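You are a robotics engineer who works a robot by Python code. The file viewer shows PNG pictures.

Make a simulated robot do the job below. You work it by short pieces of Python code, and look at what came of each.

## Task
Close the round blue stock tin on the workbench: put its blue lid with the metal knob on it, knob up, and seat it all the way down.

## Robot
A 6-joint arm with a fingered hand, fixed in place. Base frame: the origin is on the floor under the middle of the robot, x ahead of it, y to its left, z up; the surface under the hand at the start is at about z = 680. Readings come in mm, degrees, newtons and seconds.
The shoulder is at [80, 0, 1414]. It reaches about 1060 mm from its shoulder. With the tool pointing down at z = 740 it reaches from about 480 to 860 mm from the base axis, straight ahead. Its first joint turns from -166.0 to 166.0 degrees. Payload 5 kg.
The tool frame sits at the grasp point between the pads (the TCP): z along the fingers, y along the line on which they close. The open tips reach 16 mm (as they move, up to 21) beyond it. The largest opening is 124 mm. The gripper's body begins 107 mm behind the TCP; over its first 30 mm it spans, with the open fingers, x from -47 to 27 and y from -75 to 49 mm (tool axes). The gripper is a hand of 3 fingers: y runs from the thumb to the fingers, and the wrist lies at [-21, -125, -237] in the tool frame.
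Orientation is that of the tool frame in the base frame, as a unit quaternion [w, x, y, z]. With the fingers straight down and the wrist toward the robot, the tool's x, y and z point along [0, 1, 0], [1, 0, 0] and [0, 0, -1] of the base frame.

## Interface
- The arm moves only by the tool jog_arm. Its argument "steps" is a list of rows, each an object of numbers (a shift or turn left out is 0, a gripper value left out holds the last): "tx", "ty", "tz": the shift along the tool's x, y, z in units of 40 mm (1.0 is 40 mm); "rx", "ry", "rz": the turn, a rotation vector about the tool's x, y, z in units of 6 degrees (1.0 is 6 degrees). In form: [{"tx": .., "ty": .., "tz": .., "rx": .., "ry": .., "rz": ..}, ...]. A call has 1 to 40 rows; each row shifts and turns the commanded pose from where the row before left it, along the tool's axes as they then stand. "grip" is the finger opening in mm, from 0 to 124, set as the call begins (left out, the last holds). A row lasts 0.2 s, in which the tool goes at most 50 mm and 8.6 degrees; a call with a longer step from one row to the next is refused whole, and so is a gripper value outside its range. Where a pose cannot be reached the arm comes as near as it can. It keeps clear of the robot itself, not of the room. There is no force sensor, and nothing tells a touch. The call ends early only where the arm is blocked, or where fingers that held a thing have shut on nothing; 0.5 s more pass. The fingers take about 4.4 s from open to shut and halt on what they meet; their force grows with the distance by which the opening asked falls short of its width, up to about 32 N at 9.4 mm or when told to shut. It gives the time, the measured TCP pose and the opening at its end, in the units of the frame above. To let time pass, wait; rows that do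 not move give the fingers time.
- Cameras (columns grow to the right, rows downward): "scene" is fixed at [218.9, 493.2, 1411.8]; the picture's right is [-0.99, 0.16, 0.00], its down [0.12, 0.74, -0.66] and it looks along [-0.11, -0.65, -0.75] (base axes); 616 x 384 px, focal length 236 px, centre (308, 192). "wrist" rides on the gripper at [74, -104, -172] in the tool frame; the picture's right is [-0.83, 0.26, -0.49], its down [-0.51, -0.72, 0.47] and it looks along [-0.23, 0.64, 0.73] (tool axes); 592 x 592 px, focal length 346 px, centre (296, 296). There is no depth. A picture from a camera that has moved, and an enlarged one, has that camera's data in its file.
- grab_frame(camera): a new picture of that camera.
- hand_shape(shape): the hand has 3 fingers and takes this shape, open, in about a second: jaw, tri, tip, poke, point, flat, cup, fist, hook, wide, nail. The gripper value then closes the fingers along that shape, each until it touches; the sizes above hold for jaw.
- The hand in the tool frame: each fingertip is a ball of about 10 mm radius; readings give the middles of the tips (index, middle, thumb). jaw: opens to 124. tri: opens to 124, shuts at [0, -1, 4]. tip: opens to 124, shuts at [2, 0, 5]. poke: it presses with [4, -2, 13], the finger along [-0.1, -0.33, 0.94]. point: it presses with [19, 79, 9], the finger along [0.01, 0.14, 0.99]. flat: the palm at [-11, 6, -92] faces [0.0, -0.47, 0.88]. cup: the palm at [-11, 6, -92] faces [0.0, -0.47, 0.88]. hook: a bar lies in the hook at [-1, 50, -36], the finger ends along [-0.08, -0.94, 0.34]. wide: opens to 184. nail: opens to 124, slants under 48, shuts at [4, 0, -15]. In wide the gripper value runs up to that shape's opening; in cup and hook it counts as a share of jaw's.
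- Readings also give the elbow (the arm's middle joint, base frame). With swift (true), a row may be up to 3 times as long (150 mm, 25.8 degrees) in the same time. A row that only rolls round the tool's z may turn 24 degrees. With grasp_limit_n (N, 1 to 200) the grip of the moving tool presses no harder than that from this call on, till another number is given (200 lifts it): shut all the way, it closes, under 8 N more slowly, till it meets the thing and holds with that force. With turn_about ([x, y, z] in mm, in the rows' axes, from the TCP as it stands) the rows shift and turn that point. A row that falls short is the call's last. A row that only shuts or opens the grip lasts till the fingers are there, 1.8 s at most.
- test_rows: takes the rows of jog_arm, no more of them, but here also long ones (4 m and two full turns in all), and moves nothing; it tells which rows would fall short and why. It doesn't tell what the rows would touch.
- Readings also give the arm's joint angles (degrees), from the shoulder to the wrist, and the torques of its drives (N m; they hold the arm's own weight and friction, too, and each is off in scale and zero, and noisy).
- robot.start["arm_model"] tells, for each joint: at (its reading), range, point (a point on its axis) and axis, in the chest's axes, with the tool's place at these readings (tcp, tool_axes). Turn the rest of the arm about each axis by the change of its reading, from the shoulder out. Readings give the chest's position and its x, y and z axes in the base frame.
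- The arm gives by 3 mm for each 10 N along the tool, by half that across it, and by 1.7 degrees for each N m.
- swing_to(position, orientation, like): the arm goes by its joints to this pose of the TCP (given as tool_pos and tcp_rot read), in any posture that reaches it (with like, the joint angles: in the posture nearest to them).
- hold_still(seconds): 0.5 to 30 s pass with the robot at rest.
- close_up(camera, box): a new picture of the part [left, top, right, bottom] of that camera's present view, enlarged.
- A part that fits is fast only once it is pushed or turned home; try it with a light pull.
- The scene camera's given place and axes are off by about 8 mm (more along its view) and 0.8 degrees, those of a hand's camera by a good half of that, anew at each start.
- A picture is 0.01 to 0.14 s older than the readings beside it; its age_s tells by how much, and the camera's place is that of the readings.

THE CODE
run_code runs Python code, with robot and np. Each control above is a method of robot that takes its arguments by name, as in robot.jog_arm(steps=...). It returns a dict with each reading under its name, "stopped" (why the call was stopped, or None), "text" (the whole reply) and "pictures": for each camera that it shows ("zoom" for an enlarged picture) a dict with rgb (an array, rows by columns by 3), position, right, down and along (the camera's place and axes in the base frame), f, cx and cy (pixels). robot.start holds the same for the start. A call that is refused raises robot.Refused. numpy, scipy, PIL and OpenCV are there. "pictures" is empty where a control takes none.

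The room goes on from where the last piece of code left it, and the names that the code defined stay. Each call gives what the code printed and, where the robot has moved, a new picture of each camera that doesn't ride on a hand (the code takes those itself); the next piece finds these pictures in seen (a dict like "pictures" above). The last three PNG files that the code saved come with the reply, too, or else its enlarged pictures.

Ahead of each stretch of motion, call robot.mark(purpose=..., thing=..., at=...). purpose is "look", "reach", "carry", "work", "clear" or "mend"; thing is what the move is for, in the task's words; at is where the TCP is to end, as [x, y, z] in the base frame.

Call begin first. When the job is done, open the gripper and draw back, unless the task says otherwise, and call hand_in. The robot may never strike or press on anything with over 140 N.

Request:
begin()

```text
The code runs in /workdir/runs/start0.
t: 0.0
tool_pos: [519.2, 138.3, 997.7]
tcp_rot: [0.0, 0.707, 0.707, 0.0]
gripper_width: 123.9
shape: jaw
fingertips: [[8.7, 70.2, 4.5], [-15.6, 71.9, 4.3], [0.1, -72.7, 2.2]]
joint angles: [-20.3, 1.4, 0.0, 134.1, -12.2, -100.0, 14.3]
joint torques: [0.14, 12.31, -0.6, 9.15, -0.26, 1.29, 0.14]
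elbow: [127.7, 17.9, 1001.8]
chest position: [1.8, -0.1, 1413.3]
chest axes: [[1.0, 0.0, 0.0], [0.0, 1.0, 0.0], [0.0, 0.0, 1.0]]
at 0 s; pictures: scene
```

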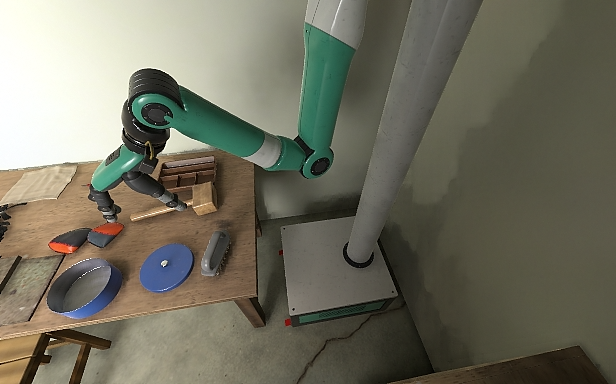

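```python
from PIL import Image
print(robot.start.keys())
print(robot.start['arm_model'])
r=robot.close_up(camera='scene', box=[30,220,230,345])
Image.fromarray(r['pictures']['zoom']['rgb']).save('a.png')
z0=r['pictures']['zoom']
print({k:v for k,v in z0.items() if k!='rgb'}, z0['rgb'].shape)
r=robot.grab_frame(camera='wrist')
w0=r['pictures']['wrist']
Image.fromarray(w0['rgb']).save('b.png')
print({k:v for k,v in w0.items() if k!='rgb'})
print(r['text'])
```

```text
dict_keys(['stopped', 'text', 't', 'tool_pos', 'tcp_rot', 'gripper_width', 'shape', 'fingertips', 'joint angles', 'joint torques', 'elbow', 'chest position', 'chest axes', 'pictures', 'arm_model'])
{'at': [-20.29, 1.38, 0.0, 134.13, -12.24, -100.03, 14.29], 'range': [[-164.0, 164.0], [-66.0, 124.0], [0.0, 0.0], [2.0, 147.0], [-164.0, 164.0], [-115.0, 55.0], [-172.0, 172.0]], 'point': [[80.0, 0.0, 106.9], [80.0, 0.0, 0.2], [82.8, 1.0, -124.3], [126.5, 17.2, -413.7], [230.4, 55.6, -357.5], [394.9, 116.4, -178.9], [437.0, 116.4, -234.8]], 'axis': [[0.0, 0.0, -1.0], [0.3468, -0.9379, 0.0], [0.0, 0.0, 0.0], [0.3468, -0.9379, 0.0], [0.6572, 0.243, 0.7134], [0.1971, -0.9691, 0.1486], [0.6019, 0.0, -0.7986]], 'slides': [False, False, False, False, False, False, False], 'tcp': [519.8, 137.8, -416.4], 'tool_axes': [[0.0, 1.0, 0.0], [1.0, 0.0, 0.0001], [0.0001, 0.0, -1.0]]}
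{'position': array([ 218.9,  493.2, 1411.8]), 'right': array([-0.9869,  0.1611,  0.    ]), 'down': array([ 0.121 ,  0.741 , -0.6605]), 'along': array([-0.1064, -0.6519, -0.7508]), 'f': 725.5, 'cx': 854.8, 'cy': -86.0, 'age_s': 0.102} (384, 616, 3)
{'position': array([ 416.1,  210.8, 1168.3]), 'right': array([ 0.2617, -0.8298,  0.4928]), 'down': array([-0.7209, -0.5076, -0.4719]), 'along': array([ 0.6418, -0.2317, -0.731 ]), 'f': 345.9, 'cx': 296.0, 'cy': 296.0, 'age_s': 0.118}
taken
at 0 s; pictures: a.png, b.png
```

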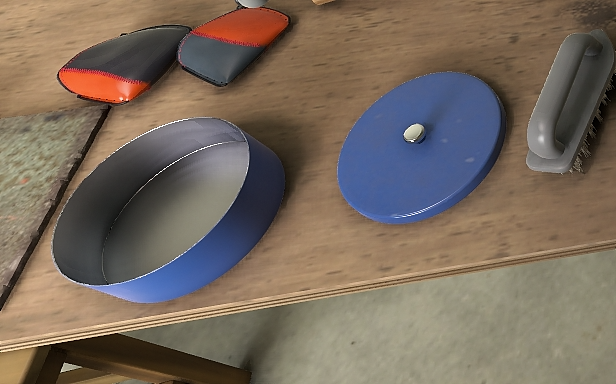

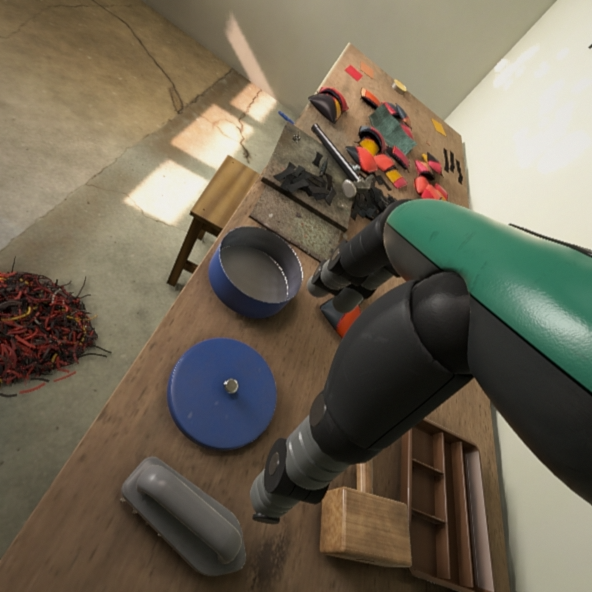

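```python
def zoom(cam,box,name=None):
    r=robot.close_up(camera=cam, box=box)
    p=r['pictures']['zoom']
    if name: Image.fromarray(p['rgb']).save(name)
    return p
wl=zoom('wrist',[152,325,292,465],'a.png')
wt=zoom('wrist',[196,212,316,332],'b.png')
sl=zoom('scene',[115,235,218,299],'c.png')
for p in (wl,wt,sl): print({k:v for k,v in p.items() if k!='rgb'}, p['rgb'].shape)
```

```text
{'position': array([ 416.1,  210.8, 1168.3]), 'right': array([ 0.2617, -0.8298,  0.4928]), 'down': array([-0.7209, -0.5076, -0.4719]), 'along': array([ 0.6418, -0.2317, -0.731 ]), 'f': 1462.7, 'cx': 608.9, 'cy': -122.6, 'age_s': 0.118} (592, 592, 3)
{'position': array([ 416.1,  210.8, 1168.3]), 'right': array([ 0.2617, -0.8298,  0.4928]), 'down': array([-0.7209, -0.5076, -0.4719]), 'along': array([ 0.6418, -0.2317, -0.731 ]), 'f': 1706.5, 'cx': 493.3, 'cy': 414.4, 'age_s': 0.118} (592, 592, 3)
{'position': array([ 218.9,  493.2, 1411.8]), 'right': array([-0.9869,  0.1611,  0.    ]), 'down': array([ 0.121 ,  0.741 , -0.6605]), 'along': array([-0.1064, -0.6519, -0.7508]), 'f': 1412.3, 'cx': 1154.3, 'cy': -256.5, 'age_s': 0.102} (384, 616, 3)
at 0 s; pictures: a.png, b.png, c.png
```

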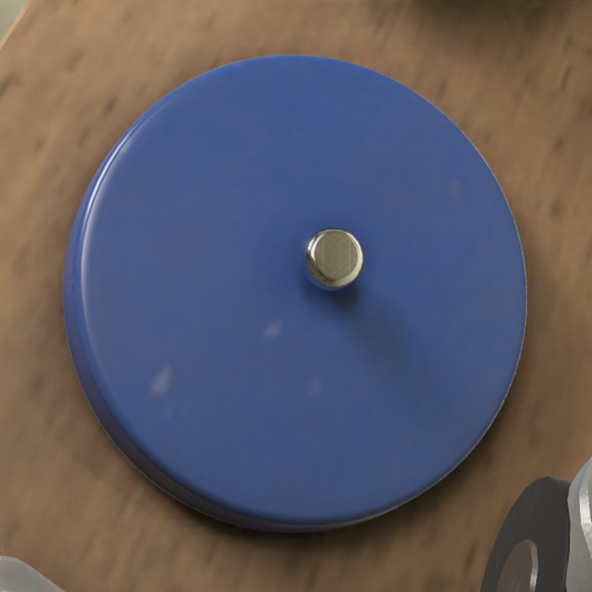

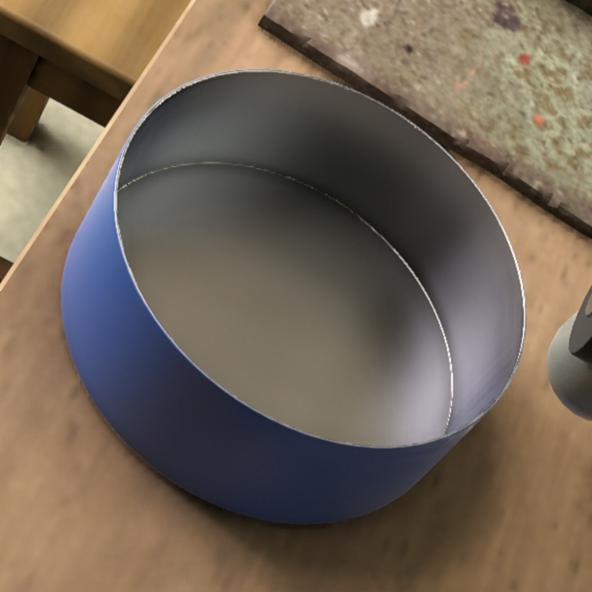

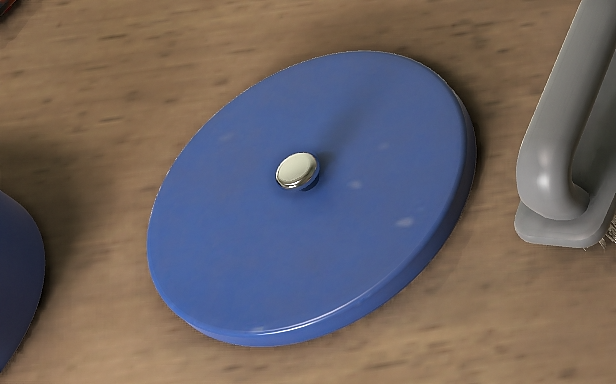

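```python
st=zoom('scene',[35,252,138,324],'a.png')
print({k:v for k,v in st.items() if k!='rgb'}, st['rgb'].shape)
sk=zoom('scene',[150,254,182,274],'b.png')
def ray(p,u,v):
    d=np.array(p['along'])+np.array(p['right'])*(u-p['cx'])/p['f']+np.array(p['down'])*(v-p['cy'])/p['f']
    return np.array(p['position'],float), d/np.linalg.norm(d)
def proj(p,X):
    d=np.atleast_2d(X)-p['position']
    return np.c_[p['cx']+p['f']*(d@p['right'])/(d@p['along']), p['cy']+p['f']*(d@p['down'])/(d@p['along'])]
def onz(p,u,v,z):
    o,d=ray(p,u,v); return o+d*(z-o[2])/d[2]
def tri(*obs):
    A=np.zeros((3,3));b=np.zeros(3);rs=[]
    for p,u,v in obs:
        o,d=ray(p,u,v);M=np.eye(3)-np.outer(d,d);A+=M;b+=M@o;rs.append((o,M))
    X=np.linalg.solve(A,b)
    return X,[np.linalg.norm(M@(X-o)) for o,M in rs]
print('knob',tri((wl,336,257),(sl,296,167)))
print('spot1',tri((wl,161,381),(sl,405,222)))
print('spot2',tri((wl,273,329),(sl,355,184)))
print('spot3',tri((wl,455,188),(sl,226,137)))
```

```text
{'position': array([ 218.9,  493.2, 1411.8]), 'right': array([-0.9869,  0.1611,  0.    ]), 'down': array([ 0.121 ,  0.741 , -0.6605]), 'along': array([-0.1064, -0.6519, -0.7508]), 'f': 1259.5, 'cx': 1489.3, 'cy': -320.0, 'age_s': 0.102} (384, 616, 3)
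knob (array([603.32280071, 112.87432542, 727.15575313]), [np.float64(2.127583120461954), np.float64(2.127583120461932)])
spot1 (array([552.09174691, 142.71837545, 707.92525382]), [np.float64(2.3181052314041053), np.float64(2.3181052314040778)])
spot2 (array([580.07986884, 118.56908796, 710.58223729]), [np.float64(2.1376253939850236), np.float64(2.1376253939850463)])
spot3 (array([653.00964171,  79.81491042, 710.71766105]), [np.float64(1.908663111003366), np.float64(1.9086631110034462)])
at 0 s; pictures: a.png, b.png
```

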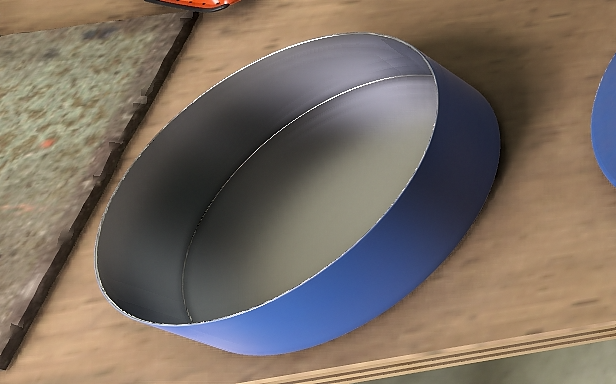

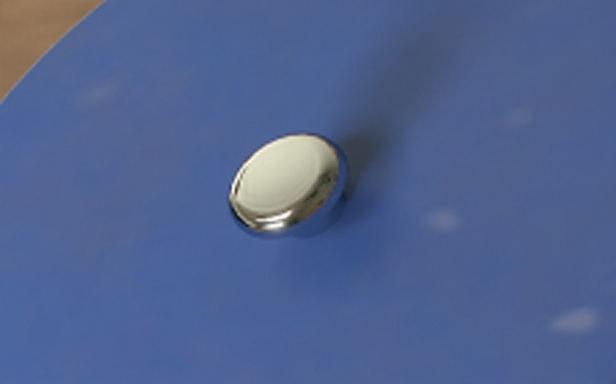

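```python
from scipy.optimize import least_squares
from scipy.spatial.transform import Rotation as Rot
from scipy import ndimage as ndi
import cv2
def circfit(P):
    P=np.array(P)[:,:2]
    A=np.c_[2*P,np.ones(len(P))];s=np.linalg.lstsq(A,(P**2).sum(1),rcond=None)[0]
    r=np.sqrt(s[2]+s[0]**2+s[1]**2)
    return s[0],s[1],r,np.std(np.hypot(*(P-s[:2]).T)-r)
wt_rim=[(250,70),(180,88),(135,127),(116,190),(130,270),(180,350),(260,412),(380,447),(450,435),(505,385),(524,310),(505,235),(450,155),(350,89)]
st_rim=[(355,33),(410,46),(437,95),(420,163),(350,247),(270,301),(180,325),(125,312),(96,260),(110,200),(170,122),(260,59)]
wl_top=[(295,55),(400,85),(480,155),(526,290),(500,395),(430,485),(300,522),(190,490),(110,400),(80,280),(105,170),(200,76)]
wt_bot=[(62,310),(80,378),(130,447),(210,502),(300,523),(370,510)]
st_bot=[(498,165),(480,215),(420,283),(340,336),(270,355)]
for z in (730,740,750,760,770):
    print(z,np.round(circfit([onz(wt,*q,z) for q in wt_rim]),1),np.round(circfit([onz(st,*q,z) for q in st_rim]),1))
for z in (670,680,690,700):
    print('bot',z,np.round(circfit([onz(wt,*q,z) for q in wt_bot]),1),np.round(circfit([onz(st,*q,z) for q in st_bot]),1))
for z in (690,700,710):
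    print('lid',z,np.round(circfit([onz(wl,*q,z) for q in wl_top]),1))
for z in (710,715,720,725,730): print(z,onz(wl,336,257,z))
```

```text
730 [8.273e+02 1.485e+02 7.810e+01 3.000e-01] [8.238e+02 1.408e+02 7.740e+01 3.000e-01]
740 [8.179e+02 1.499e+02 7.640e+01 3.000e-01] [8.150e+02 1.459e+02 7.620e+01 3.000e-01]
750 [8.086e+02 1.513e+02 7.460e+01 3.000e-01] [8.061e+02 1.511e+02 7.510e+01 3.000e-01]
760 [7.992e+02 1.527e+02 7.280e+01 3.000e-01] [7.972e+02 1.563e+02 7.400e+01 3.000e-01]
770 [7.898e+02 1.542e+02 7.100e+01 3.000e-01] [7.883e+02 1.614e+02 7.280e+01 3.000e-01]
bot 670 [8.277e+02 1.483e+02 7.790e+01 1.000e-01] [8.251e+02 1.394e+02 7.820e+01 5.000e-01]
bot 680 [8.194e+02 1.496e+02 7.640e+01 1.000e-01] [8.170e+02 1.441e+02 7.720e+01 5.000e-01]
bot 690 [8.111e+02 1.508e+02 7.480e+01 1.000e-01] [8.088e+02 1.489e+02 7.610e+01 5.000e-01]
bot 700 [8.029e+02 1.521e+02 7.320e+01 1.000e-01] [8.006e+02 1.537e+02 7.510e+01 5.000e-01]
lid 690 [6.140e+02 1.091e+02 7.910e+01 6.000e-01]
lid 700 [6.099e+02 1.112e+02 7.740e+01 6.000e-01]
lid 710 [6.057e+02 1.133e+02 7.580e+01 6.000e-01]
710 [612.85843098 109.67152384 710.        ]
715 [610.71181925 110.77482382 715.        ]
720 [608.56520753 111.8781238  720.        ]
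725 [606.4185958  112.98142378 725.        ]
730 [604.27198407 114.08472376 730.        ]
at 0 s; pictures: none, as the robot has not moved
```

```python
np.set_printoptions(suppress=True,precision=2,linewidth=160)
zoom('wrist',[230,420,350,540],'a.png')
zoom('wrist',[290,220,400,330],'b.png')
zoom('scene',[80,160,200,235],'c.png')
def Rq(q): return Rot.from_quat([q[1],q[2],q[3],q[0]]).as_matrix()
R0=np.array([[0,1,0],[1,0,0],[0,0,-1.]]).T
cmd_p=np.array(robot.start['tool_pos'],float); cmd_R=R0.copy()
def row(dp,R,rv=(0,0,0)):
    t=R.T@np.array(dp,float)/40
    return dict(tx=t[0],ty=t[1],tz=t[2],rx=rv[0]/6,ry=rv[1]/6,rz=rv[2]/6)
pts=[cmd_p,[610,112,790],[610,112,715],[610,112,800],[815,150,800],[815,150,745]]
r=robot.test_rows(steps=[row(np.array(b)-np.array(a),R0) for a,b in zip(pts[:-1],pts[1:])])
print(r['text'])
```

```text
every row is in reach
fingertips at the last pose, as now bent (base frame): [[887.0, 158.0, 740.0], [888.0, 133.0, 739.0], [744.0, 149.0, 742.0]]
at 0 s; pictures: scene, a.png, b.png, c.png
```

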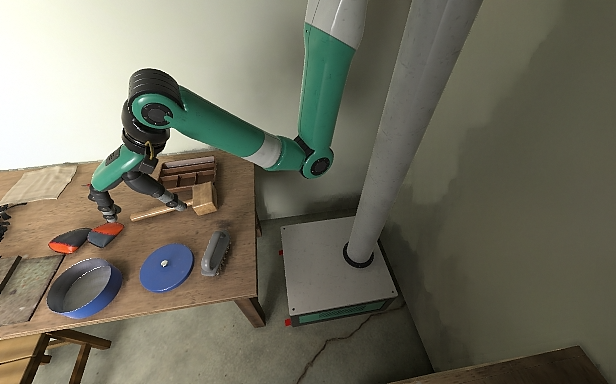

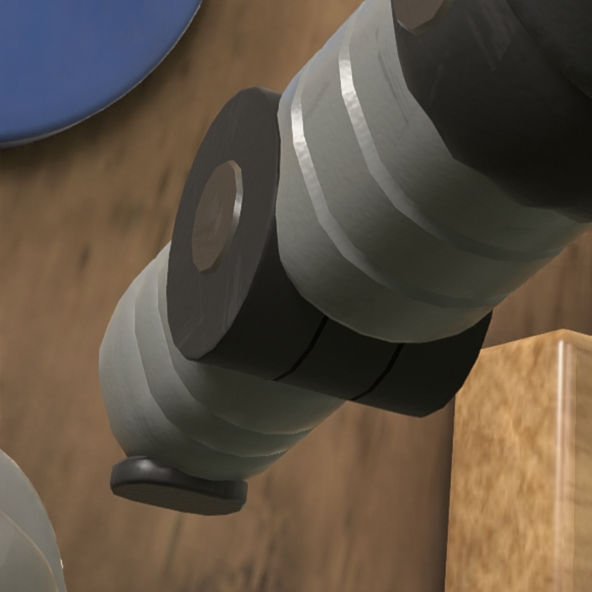

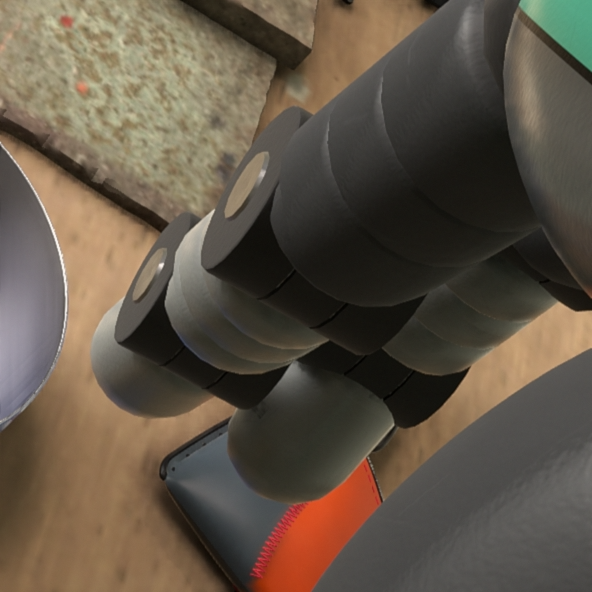

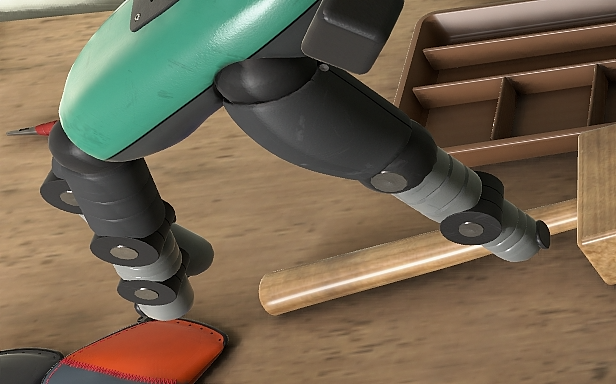

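```python
def show(r):
    for k in ('t','stopped','tool_pos','tcp_rot','gripper_width','fingertips','joint angles','joint torques'): print(k,r.get(k))
def path_rows(P,Rs=None):
    # P: list of absolute commanded positions; Rs optional absolute orientations
    global cmd_p,cmd_R
    rows=[];p=cmd_p.copy();R=cmd_R.copy()
    for i,q in enumerate(P):
        Rn=R if Rs is None else Rs[i]
        rv=np.degrees(Rot.from_matrix(R.T@Rn).as_rotvec())
        rows.append({k:float(v) for k,v in row(np.array(q)-p,R,rv).items()});p=np.array(q,float);R=Rn
    return rows,p,R
def run_path(P,Rs=None,**kw):
    global cmd_p,cmd_R
    rows,p,R=path_rows(P,Rs)
    r=robot.jog_arm(steps=rows,**kw)
    cmd_p,cmd_R=p,R
    return r
def ease(n): 
    t=np.arange(1,n+1)/n; return 0.5-0.5*np.cos(np.pi*t)
def line(to,n,Rto=None,**kw):
    to=np.array(to,float);s=ease(n)
    P=[cmd_p+(to-cmd_p)*a for a in s]
    Rs=None
    if Rto is not None:
        rv=Rot.from_matrix(cmd_R.T@Rto).as_rotvec(); Rs=[cmd_R@Rot.from_rotvec(rv*a).as_matrix() for a in s]
    return run_path(P,Rs,**kw)
robot.mark(purpose='reach',thing='metal knob of the blue lid',at=[608,112,715])
r=robot.hand_shape(shape='tri'); show(r)
r=line([608,112,772],9,grip=56); show(r)
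r1=r
w1=robot.grab_frame(camera='wrist')['pictures']['wrist']
Image.fromarray(w1['rgb']).save('a.png')
```

```text
t 0.9
stopped None
tool_pos [519.3, 138.3, 997.7]
tcp_rot [0.0, 0.707, 0.707, 0.0]
gripper_width 123.0
fingertips [[13.3, 71.9, 4.4], [-13.1, 71.7, 5.5], [0.1, -72.7, 2.2]]
joint angles [-20.3, 1.4, 0.0, 134.1, -12.2, -100.0, 14.3]
joint torques [-0.16, 12.31, -0.44, 9.21, -0.27, 1.36, 0.12]
t 3.1
stopped None
tool_pos [607.6, 110.6, 770.9]
tcp_rot [0.0, 0.707, 0.707, -0.001]
gripper_width 55.6
fingertips [[11.6, 38.2, 4.7], [-12.4, 37.6, 4.0], [-0.1, -38.9, 2.7]]
joint angles [-12.5, 0.5, 0.0, 97.3, -8.5, -61.8, 14.1]
joint torques [-0.44, 13.74, -0.41, 11.51, -0.23, 1.4, 0.17]
at 3 s; pictures: scene, a.png
```

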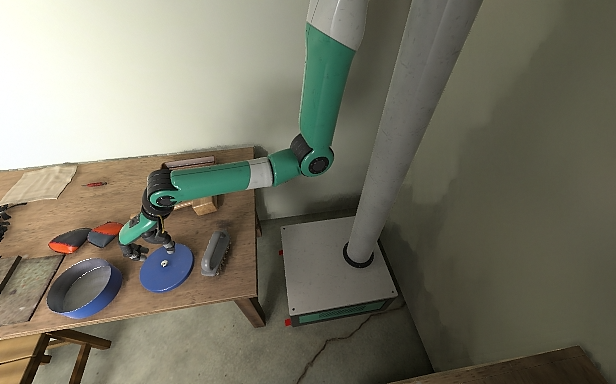

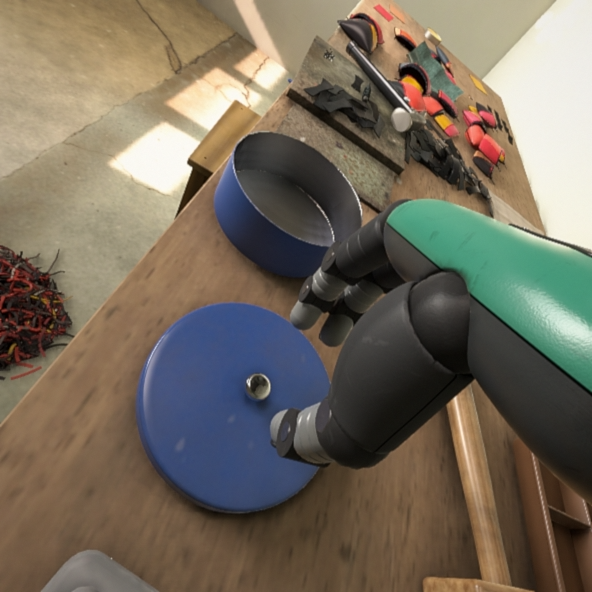

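```python
wl1=zoom('wrist',[122,292,352,522],'a.png')
wk1=zoom('wrist',[228,358,288,418],'b.png')
wt1=zoom('wrist',[205,120,375,290],'c.png')
print({k:v for k,v in wl1.items() if k!='rgb'})
```

```text
{'position': array([503.8, 184.2, 943.4]), 'right': array([ 0.26, -0.83,  0.49]), 'down': array([-0.72, -0.51, -0.47]), 'along': array([ 0.64, -0.23, -0.73]), 'f': 890.3, 'cx': 447.9, 'cy': 10.3, 'age_s': 0.107}
at 3 s; pictures: a.png, b.png, c.png
```

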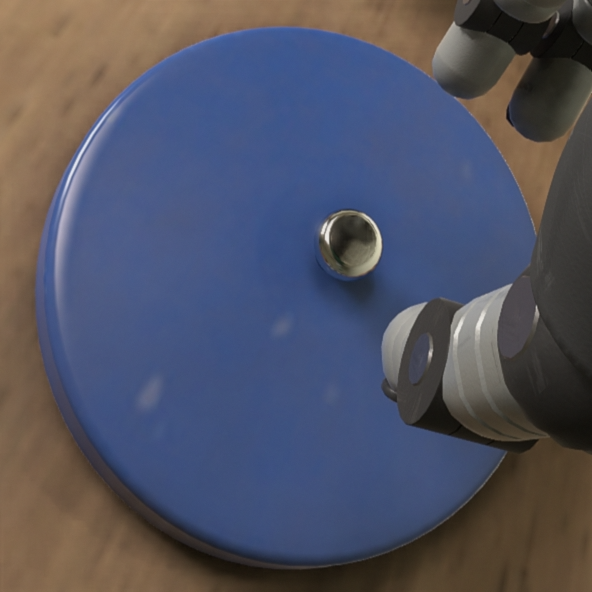

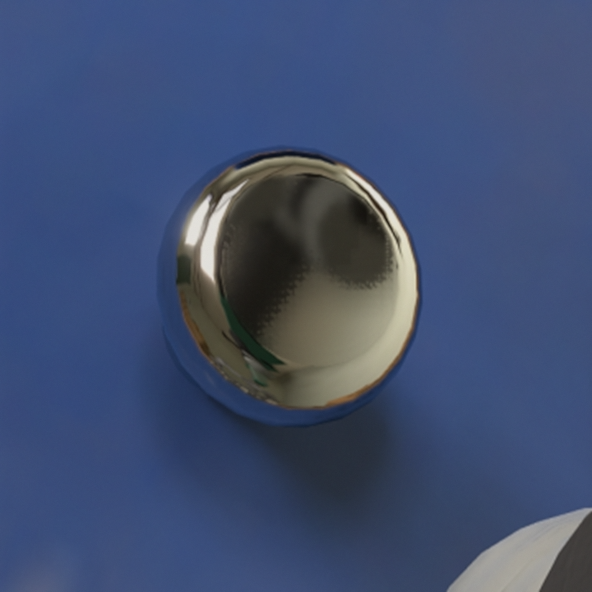

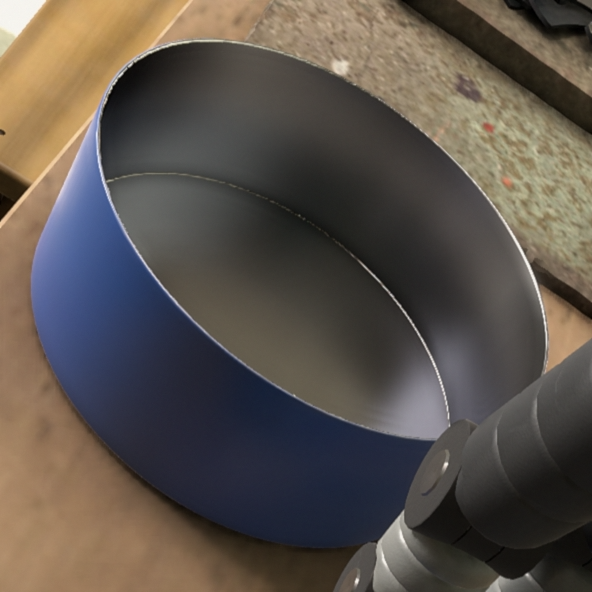

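```python
def circ(c,r,th,n=(0,0,1)):
    n=np.array(n,float);n/=np.linalg.norm(n)
    a=np.cross([0,1,0],n);a/=np.linalg.norm(a);b=np.cross(n,a)
    return np.array(c)+r*(np.outer(np.cos(th),a)+np.outer(np.sin(th),b))
def blue(p):
    a=p['rgb'].astype(float); return (a[...,2]-a[...,0])
def lum(p): return p['rgb'].astype(float).mean(2)
def edges(p,img,c,r,ths,w=7,sign=-1,n=(0,0,1),mode='edge',sig=0.8):
    img=ndi.gaussian_filter(img,sig)
    ths=np.radians(ths)
    U=proj(p,circ(c,r,ths,n));U2=proj(p,circ(c,r,ths+1e-3,n));C=proj(p,np.array(c))[0]
    out=[]
    for u,u2 in zip(U,U2):
        t=(u2-u)/np.linalg.norm(u2-u);nn=np.array([t[1],-t[0]])
        if nn@(u-C)<0: nn=-nn
        s=np.arange(-w,w+.01,0.25)
        prof=np.mean([ndi.map_coordinates(img,[(u[1]-.5+k*t[1]+s*nn[1]),(u[0]-.5+k*t[0]+s*nn[0])],order=1,mode='nearest') for k in (-2,-1,0,1,2)],0)
        if mode=='edge': g=sign*ndi.gaussian_filter1d(prof,2,order=1,mode='nearest')
        else: g=-ndi.gaussian_filter1d(prof,4,order=2,mode='nearest')
        i=np.argmax(g)
        if 2<i<len(s)-3 and 3<u[0]<img.shape[1]-3 and 3<u[1]<img.shape[0]-3: out.append(u+s[i]*nn)
    return np.array(out)
def draw(p,sets,name,sc=2):
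    im=cv2.resize(p['rgb'],None,fx=sc,fy=sc,interpolation=cv2.INTER_CUBIC).copy()
    cols=[(255,0,0),(0,255,0),(255,255,0),(255,0,255),(0,255,255)]
    for S,c in zip(sets,cols):
        for u in S: cv2.circle(im,(int(u[0]*sc),int(u[1]*sc)),1,c,-1)
    if name: Image.fromarray(im).save(name)
    return im
wt1_rim=[(200,40),(140,57),(100,120),(110,195),(170,293),(260,373),(350,421),(420,438),(546,330),(510,230),(420,130),(300,60)]
wl1_top=[(280,27),(380,46),(470,115),(520,190),(200,42),(130,85)]
for z in (730,735,740,745,750):
    print(z,np.round(circfit([onz(wt,*q,z) for q in wt_rim]),1),np.round(circfit([onz(wt1,*q,z) for q in wt1_rim]),1))
E={}
for nm,p,pts,ths in (('wt',wt,wt_rim,np.arange(0,360,4)),('wt1',wt1,wt1_rim,np.r_[np.arange(-60,220,4)]),('st',st,st_rim,np.arange(0,360,4))):
    c=circfit([onz(p,*q,740) for q in pts])
    E[nm+'_rim']=edges(p,lum(p),[c[0],c[1],740],c[2],ths,w=5,mode='ridge')
wt1_bot=[(32,300),(55,375),(120,460),(200,518),(270,544),(330,548)]
for nm,p,pts,ths in (('wt',wt,wt_bot,np.arange(100,245,4)),('wt1',wt1,wt1_bot,np.arange(105,230,4)),('st',st,st_bot,np.arange(70,225,4))):
    c=circfit([onz(p,*q,680) for q in pts]);print(c)
    a=p['rgb'].astype(float);im=(a[...,2]-a[...,0])/(a[...,2]+a[...,0]+10)
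    E[nm+'_bot']=edges(p,im,[c[0],c[1],680],c[2],ths,w=7)
for nm,p,f in (('wt',wt,'a.png'),('wt1',wt1,'b.png'),('st',st,'c.png')): draw(p,[E[nm+'_rim'],E[nm+'_bot']],f)
```

```text
730 [827.3 148.5  78.1   0.3] [830.4 151.1  78.7   0.5]
735 [822.6 149.2  77.2   0.3] [822.8 151.9  76.9   0.5]
740 [817.9 149.9  76.4   0.3] [815.1 152.7  75.    0.5]
745 [813.3 150.6  75.5   0.3] [807.5 153.4  73.2   0.5]
750 [808.6 151.3  74.6   0.3] [799.8 154.2  71.3   0.5]
(np.float64(819.3929297264098), np.float64(149.57360152841602), np.float64(76.37554460711682), np.float64(0.08035469562168851))
(np.float64(816.6189907102005), np.float64(152.30087255298827), np.float64(75.17857154582681), np.float64(0.2242131324070798))
(np.float64(816.9611498978184), np.float64(144.14956741914466), np.float64(77.19003178794901), np.float64(0.537446305567448))
at 3 s; pictures: a.png, b.png, c.png
```

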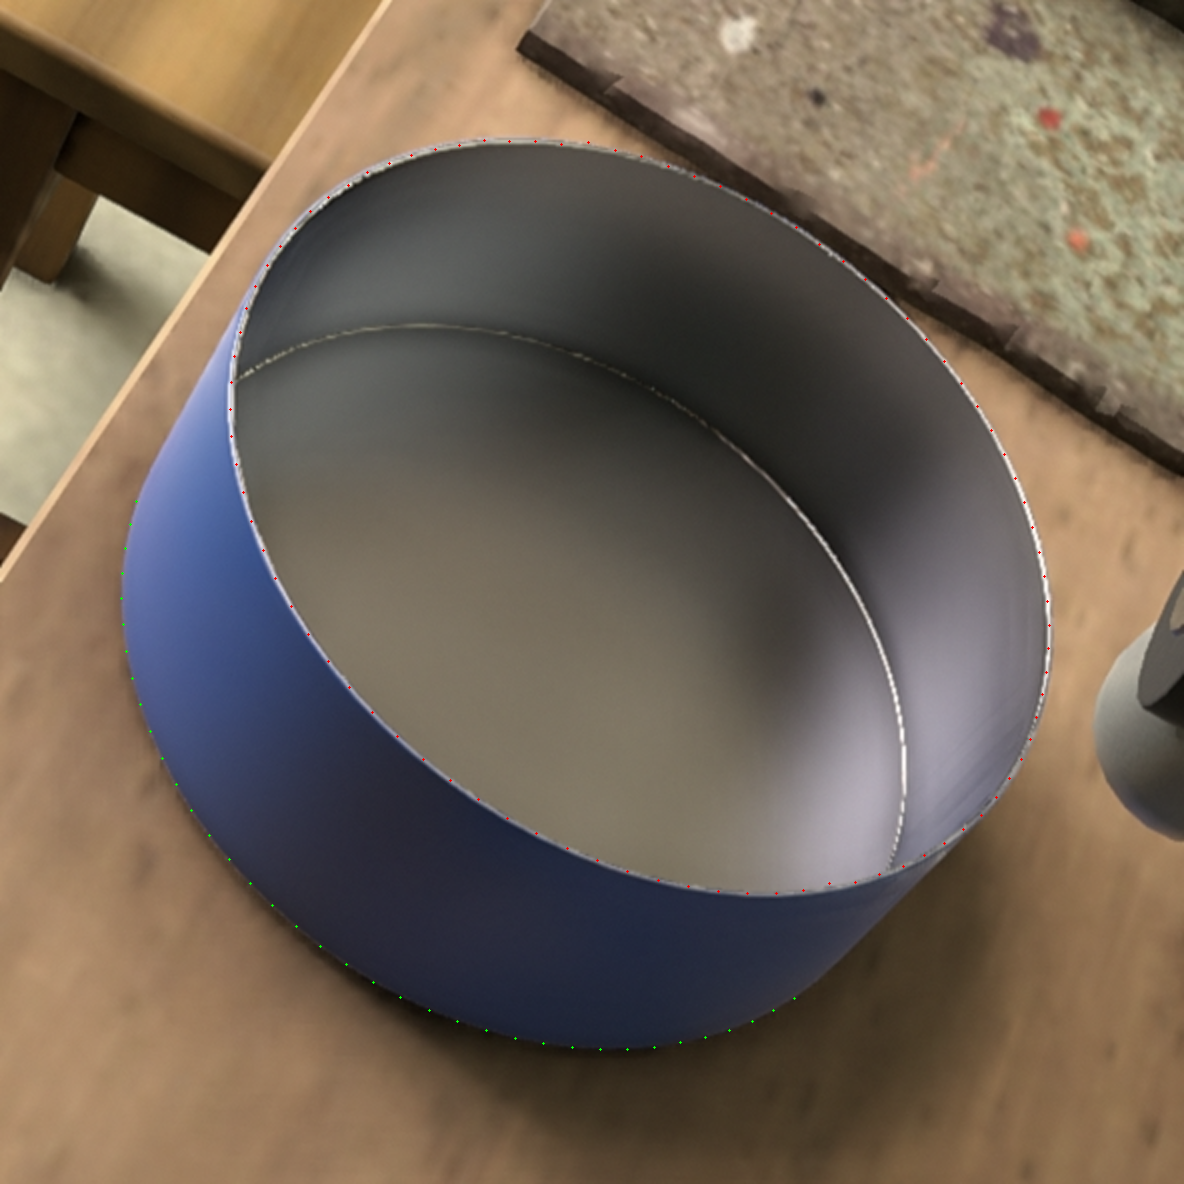

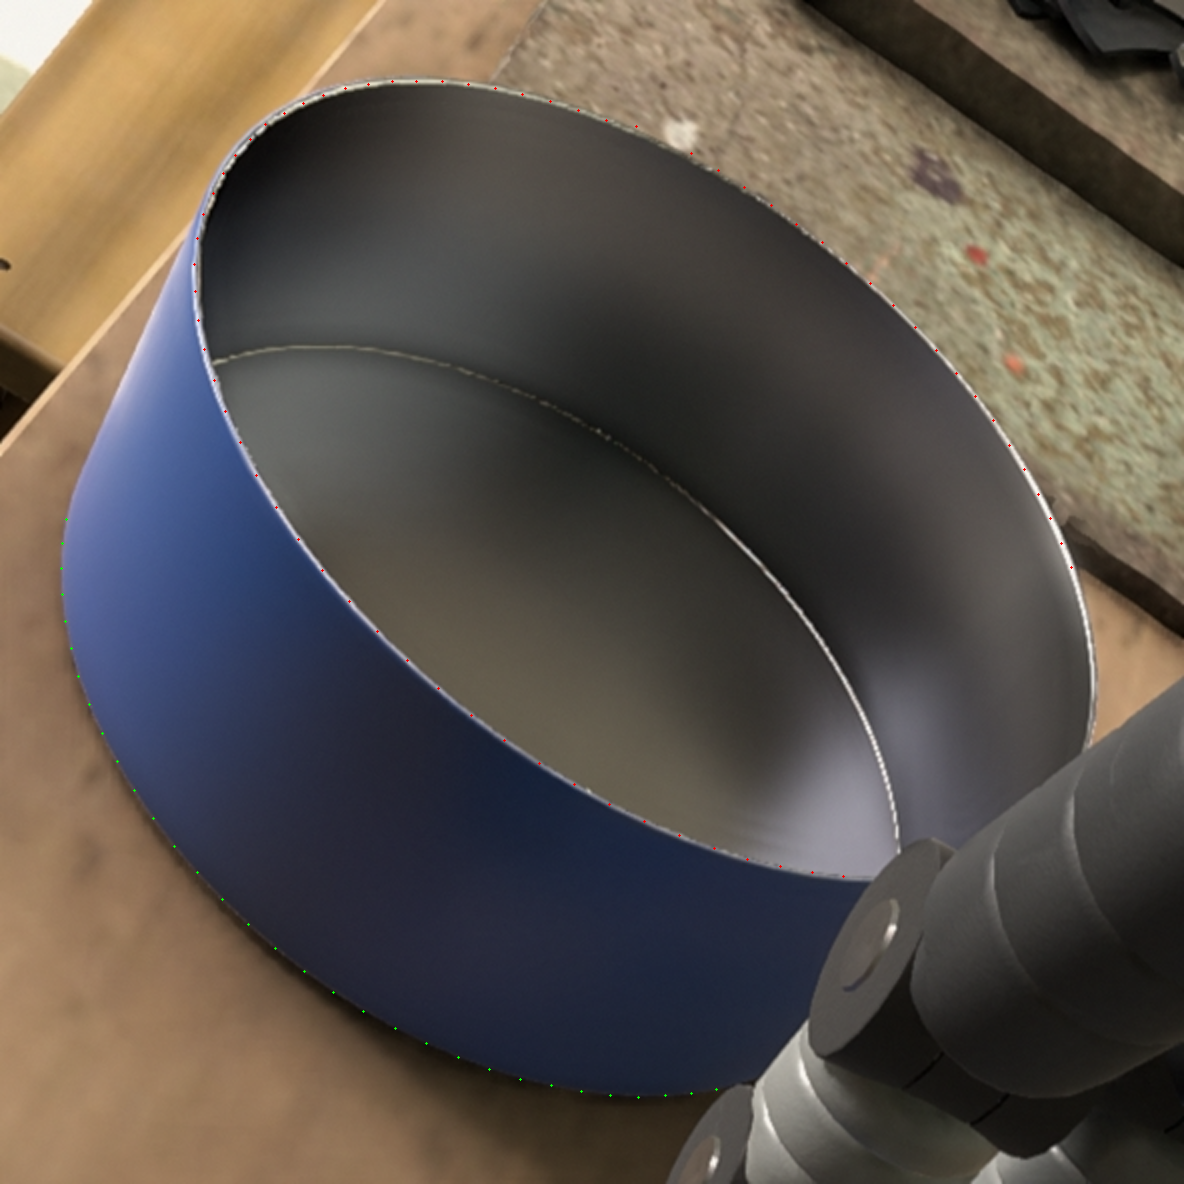

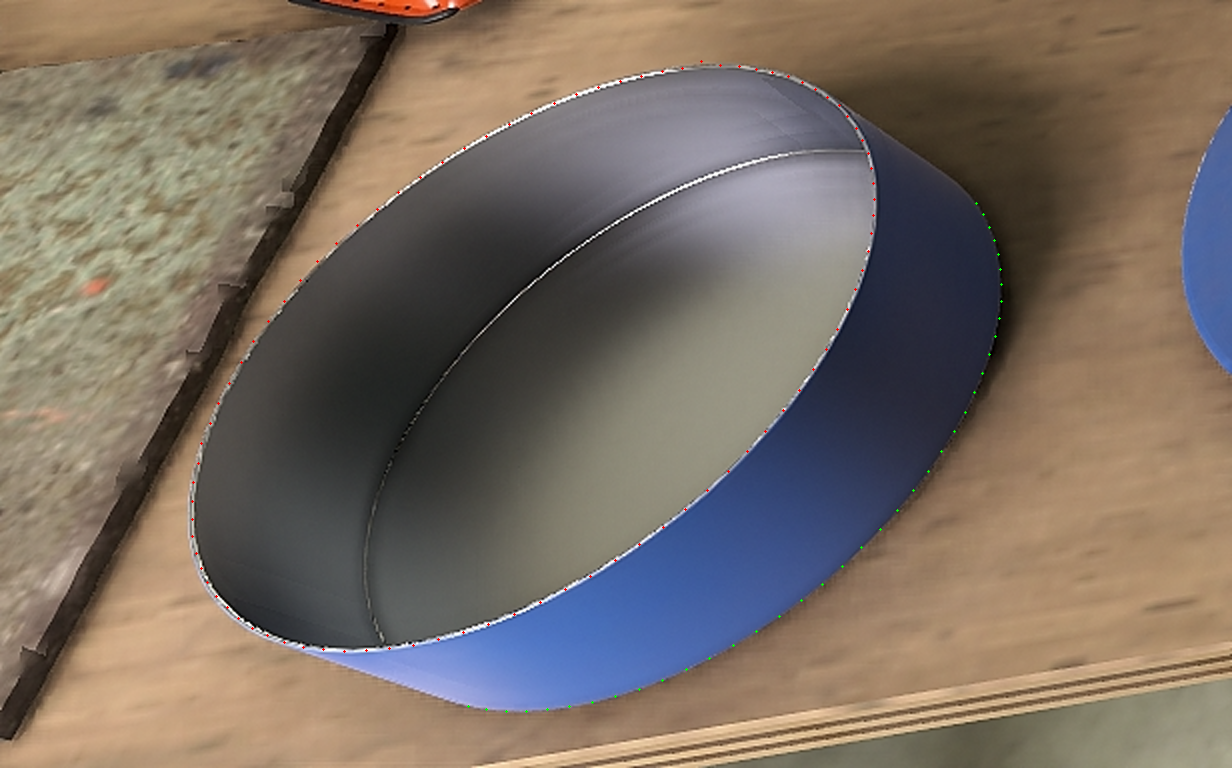

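```python
def bl(p):
    a=p['rgb'].astype(float);return (a[...,2]-a[...,0])/(a[...,2]+a[...,0]+10)
def sil(p,c,angs,rmin=60,rmax=420,thr=0.0):
    a=ndi.gaussian_filter(p['rgb'].astype(float),(0.8,0.8,0))
    im=(a[...,2]-a[...,0])/(a[...,2]+a[...,0]+10); d=a[...,2]-a[...,0]
    out=[]
    for an in np.radians(angs):
        s=np.arange(rmin,rmax,0.25);x=c[0]+s*np.cos(an);y=c[1]+s*np.sin(an)
        v=ndi.map_coordinates(im,[y-.5,x-.5],order=1,mode='nearest')
        idx=np.where(v>0.1)[0]
        if len(idx)==0: continue
        i=idx[-1]
        if i>len(s)-30: continue
        g=-ndi.gaussian_filter1d(v,2,order=1)
        j=i-12+np.argmax(g[i-12:i+28])
        out.append((x[j],y[j]))
    return np.array(out)
E['wl']=sil(wl,(300,290),np.arange(0,360,4),rmax=270)
E['wl1']=sil(wl1,(290,295),np.r_[np.arange(42,300,4),np.arange(316,345,4)],rmax=295)
E['sl']=sil(sl,(312,198),np.arange(0,360,4),rmax=200)
for nm,p,f in (('wl',wl,'a.png'),('wl1',wl1,'b.png'),('sl',sl,'c.png')): draw(p,[E[nm]],f)
```

```text
at 3 s; pictures: a.png, b.png, c.png
```

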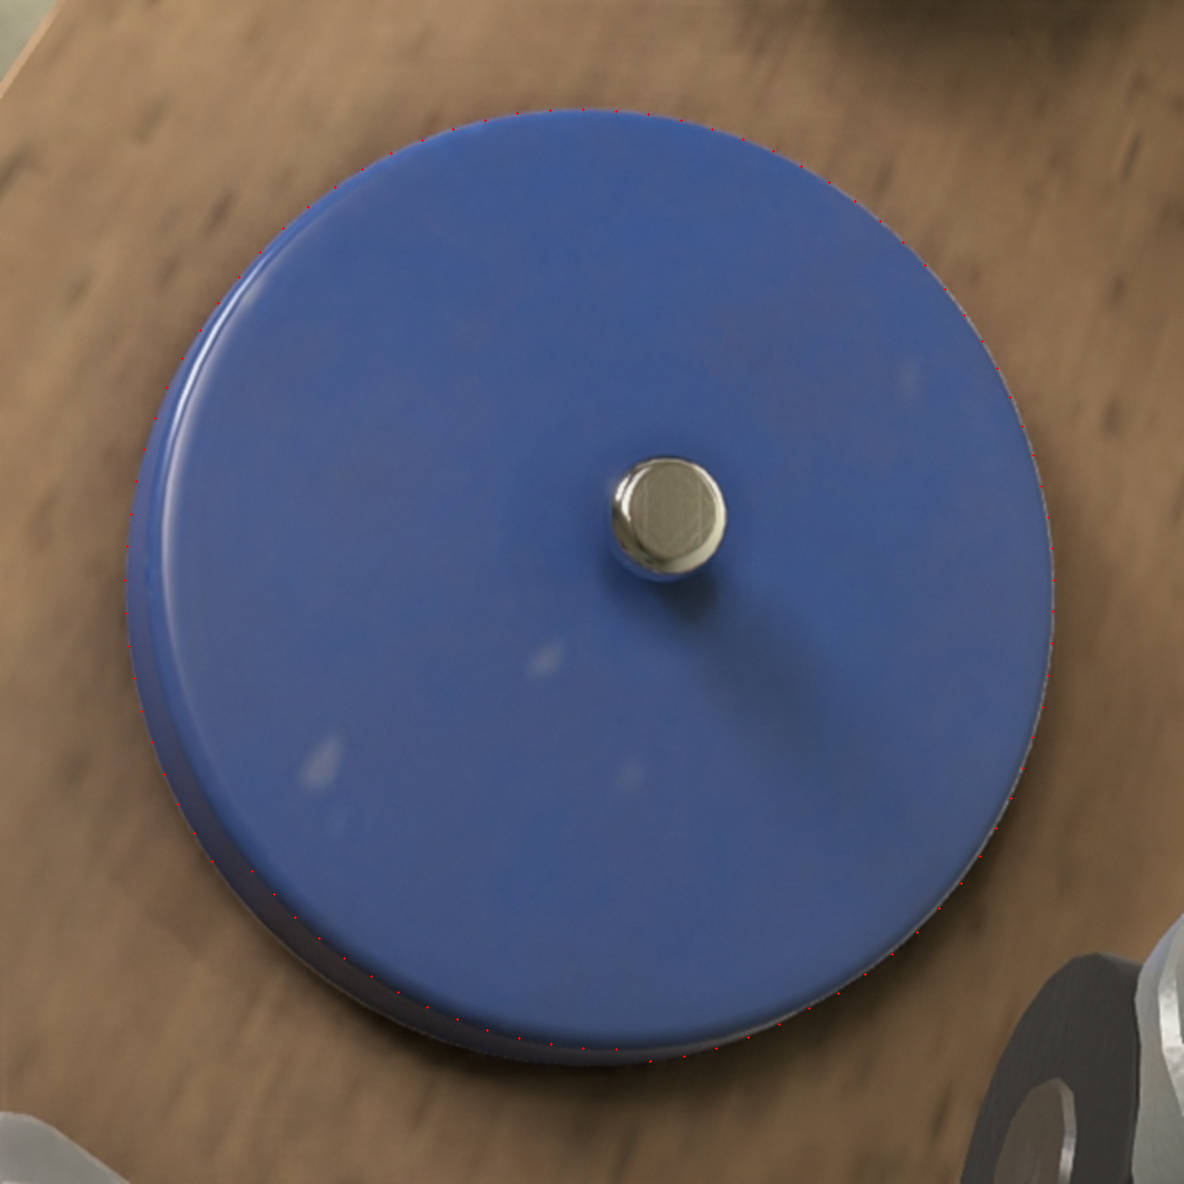

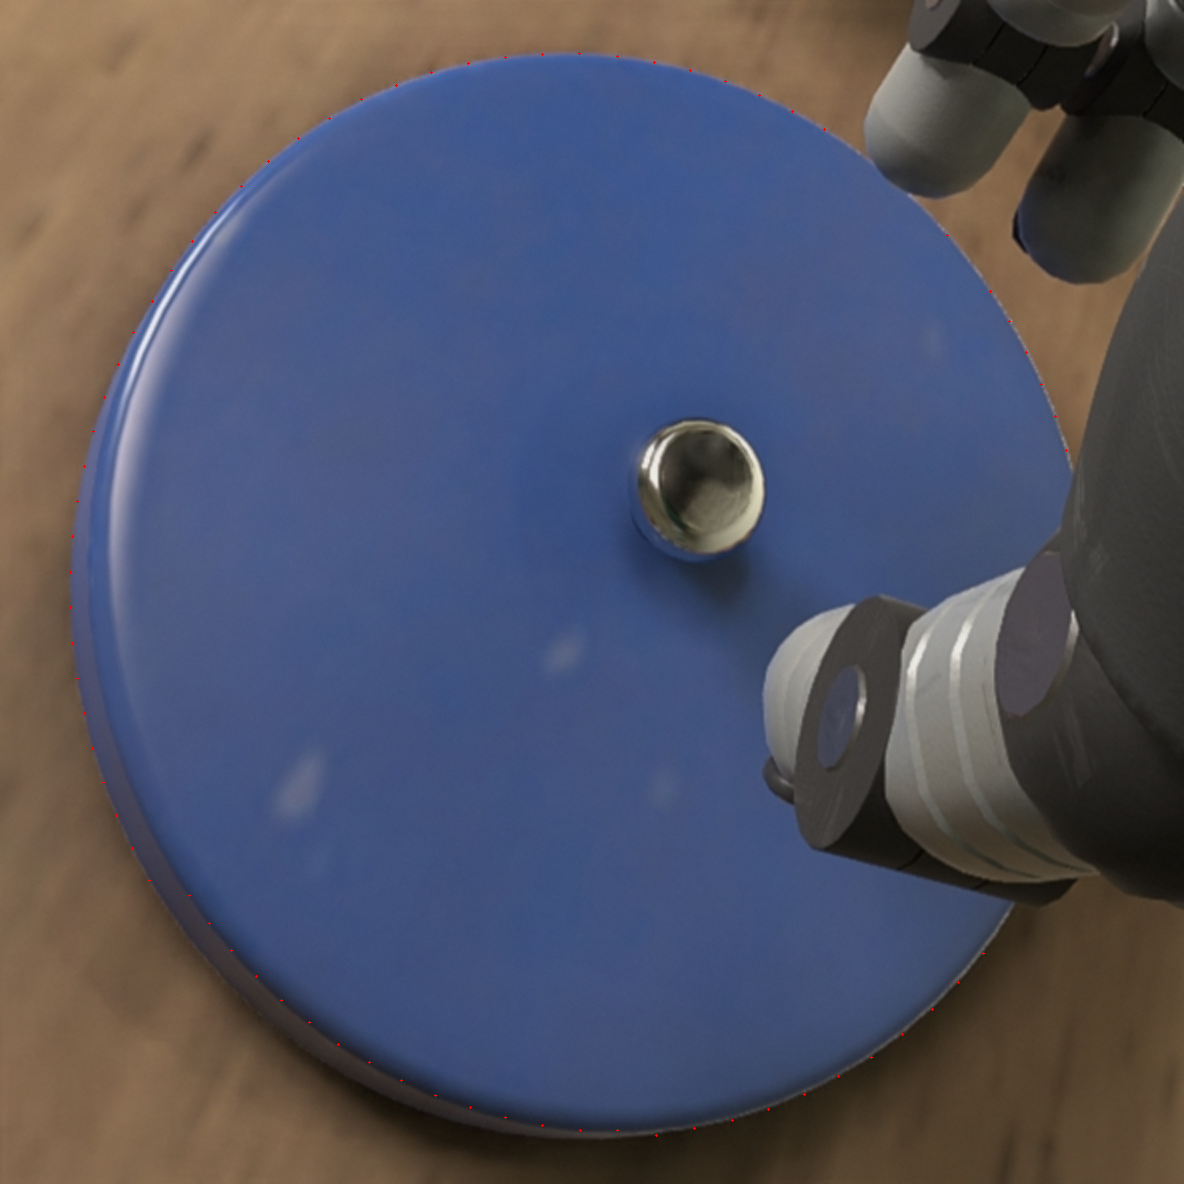

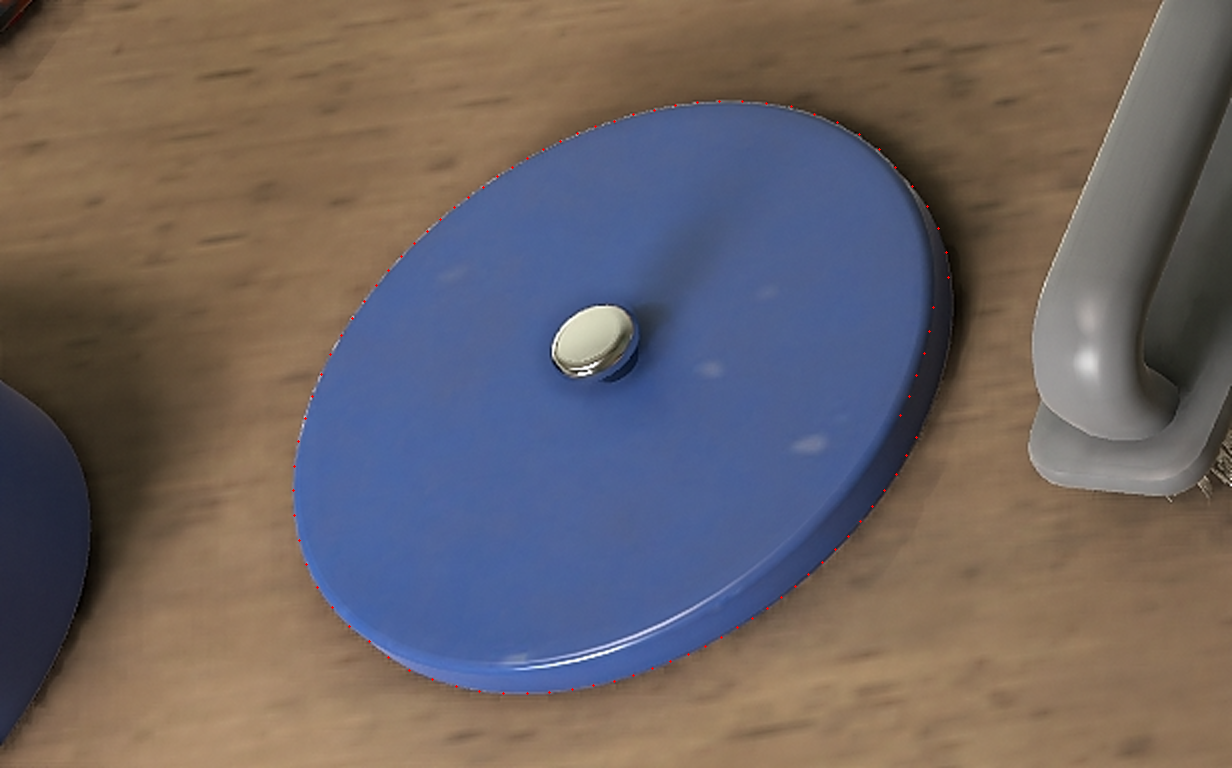

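```python
wf1=zoom('wrist',[280,280,360,360])
def corr(p,x):
    # x: 3 rot (deg) + 3 shift (mm), in the camera's own axes
    M=np.c_[p['right'],p['down'],p['along']]
    M2=M@Rot.from_rotvec(np.radians(x[:3])).as_matrix()
    q=dict(p);q['right'],q['down'],q['along']=M2.T;q['position']=p['position']+M@np.array(x[3:6]);return q
def rays(p,U):
    U=np.atleast_2d(U)
    D=p['along']+np.outer((U[:,0]-p['cx'])/p['f'],p['right'])+np.outer((U[:,1]-p['cy'])/p['f'],p['down'])
    return p['position'],D/np.linalg.norm(D,axis=1)[:,None]
def rev_res(p,U,c,prof,n=(0,0,1)):
    o,D=rays(p,U);n=np.array(n,float);n/=np.linalg.norm(n);best=None
    for z,r in prof:
        cc=np.array(c)+n*z
        t=((cc-o)@n)/(D@n);X=o+D*t[:,None]-cc
        rr=np.linalg.norm(X,axis=1);e=X/rr[:,None]
        k=np.abs(D@n)/np.hypot(D@n,(D*e).sum(1))
        d=(rr-r)*k
        best=d if best is None else np.minimum(best,d)
    return best
def lidprof(R,h,rf=3):
    return [(0.3,R)]+[(h-rf+rf*np.sin(a),R-rf+rf*np.cos(a)) for a in np.linspace(0,np.pi/2,10)]
tips1=np.array(r1['tool_pos'])+np.array(r1['fingertips'])@Rq(r1['tcp_rot']).T
def sphere_outline(p,c,r):
    d=c-p['position'];return proj(p,circ(c,r,np.radians(np.arange(0,360,6)),d))
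draw(wf1,[sphere_outline(wf1,t,10) for t in tips1[:2]],'a.png')
PT=[ {'wl':(161,381),'sl':(404.5,222),'wl1':(150,393)},
     {'wl':(273,329.5),'sl':(354.5,184.5),'wl1':(282,326)},
     {'wt':(524.5,59.5),'wt1':(488,127.5)},
     {'wt':(538.5,120),'wt1':(507,182),'st':(48,143.5)},
     {'wt':(369,17),'wt1':(340.5,67)}]
PIC=dict(wl=wl,wl1=wl1,sl=sl,wt=wt,wt1=wt1,st=st,wk1=wk1,sk=sk)
KN={'wl':(337,255),'wk1':(309,270),'sk':(287,177)}
def res(x,full=False):
    C={k:corr(p,x[0:6] if k[0]=='w' else x[6:12]) for k,p in PIC.items()}
    zt,tx,ty,tr,th,lx,ly,lr,lh,kz=x[12:22]
    o={}
    o['prior']=np.r_[x[:3]/0.35,x[3:6]/3,x[6:9]/0.6,x[9:12]/6,(zt-680)/5]*0.5
    for k in ('wt','wt1','st'):
        o[k+'rim']=rev_res(C[k],E[k+'_rim'],[tx,ty,zt],[(th,tr-0.4)])/0.6
        o[k+'bot']=rev_res(C[k],E[k+'_bot'],[tx,ty,zt],[(0.5,tr)])/0.9
    for k in ('wl','wl1','sl'):
        o[k]=rev_res(C[k],E[k],[lx,ly,zt],lidprof(lr,lh))/0.7
    for k,u in KN.items():
        o['kn'+k]=(proj(C[k],np.array([lx,ly,kz]))[0]-u)/C[k]['f']*np.linalg.norm(C[k]['position']-[lx,ly,kz])/0.5
    for i,d in enumerate(PT):
        X,e=tri(*[(C[k],*u) for k,u in d.items()])
        o['pt%d'%i]=np.concatenate([(proj(C[k],X)[0]-u)/1.5 for k,u in d.items()])
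        if full: print('pt',i,X)
    if full: return o
    return np.concatenate(list(o.values()))
x0=np.r_[np.zeros(12),680,818,152,76,58,610,113,78,14,720]
s=least_squares(res,x0,loss='soft_l1',f_scale=0.7)
for k in ('wl','wl1','sl'):
    E[k]=E[k][np.abs(res(s.x,True)[k])<1.2]
s=least_squares(res,s.x,loss='soft_l1',f_scale=0.7)
X1=s.x;print(X1)
print(np.sqrt(np.diag(np.linalg.inv(s.jac.T@s.jac)))*0.5)
for k,v in res(X1,True).items(): print(k,len(v),np.round(np.sqrt(np.mean(v**2)),2))
c=corr(wf1,X1[:6]);draw(wf1,[sphere_outline(c,t,10) for t in tips1[:2]],'b.png')
```

```text
pt 0 [559.09 147.38 694.4 ]
pt 1 [588.49 122.16 695.11]
pt 2 [1035.56  109.42  683.81]
pt 3 [1006.31   92.36  683.06]
pt 4 [1000.35  179.71  684.05]
pt 0 [559.09 147.38 694.4 ]
pt 1 [588.49 122.16 695.11]
pt 2 [1035.56  109.42  683.81]
pt 3 [1006.31   92.36  683.06]
pt 4 [1000.35  179.71  684.05]
pt 0 [559.09 147.38 694.4 ]
pt 1 [588.49 122.16 695.11]
pt 2 [1035.56  109.42  683.81]
pt 3 [1006.31   92.36  683.06]
pt 4 [1000.35  179.71  684.05]
[  0.43  -0.68   0.08   1.43   0.31   0.01  -0.37  -0.07  -0.13   1.66   2.33  -9.59 676.62 823.34 156.03  77.58  58.67 614.78 115.17  80.5   14.1  708.57]
[0.04 0.04 0.12 2.84 2.76 2.63 0.06 0.11 0.11 2.85 2.91 2.94 2.59 2.76 3.   0.07 0.11 2.74 2.94 0.1  0.31 2.62]
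pt 0 [559.24 147.12 694.14]
pt 1 [588.65 121.97 695.  ]
pt 2 [1035.69  110.17  683.75]
pt 3 [1006.21   93.07  683.21]
pt 4 [1000.36  180.38  683.94]
prior 13 0.42
wtrim 90 0.34
wtbot 37 0.2
wt1rim 69 0.37
wt1bot 32 0.21
strim 90 0.43
stbot 39 0.18
wl 76 0.22
wl1 60 0.41
sl 84 0.24
knwl 2 0.71
knwk1 2 0.34
knsk 2 2.26
pt0 6 0.31
pt1 6 0.4
pt2 4 0.29
pt3 6 0.37
pt4 4 0.36
at 3 s; pictures: a.png, b.png
```

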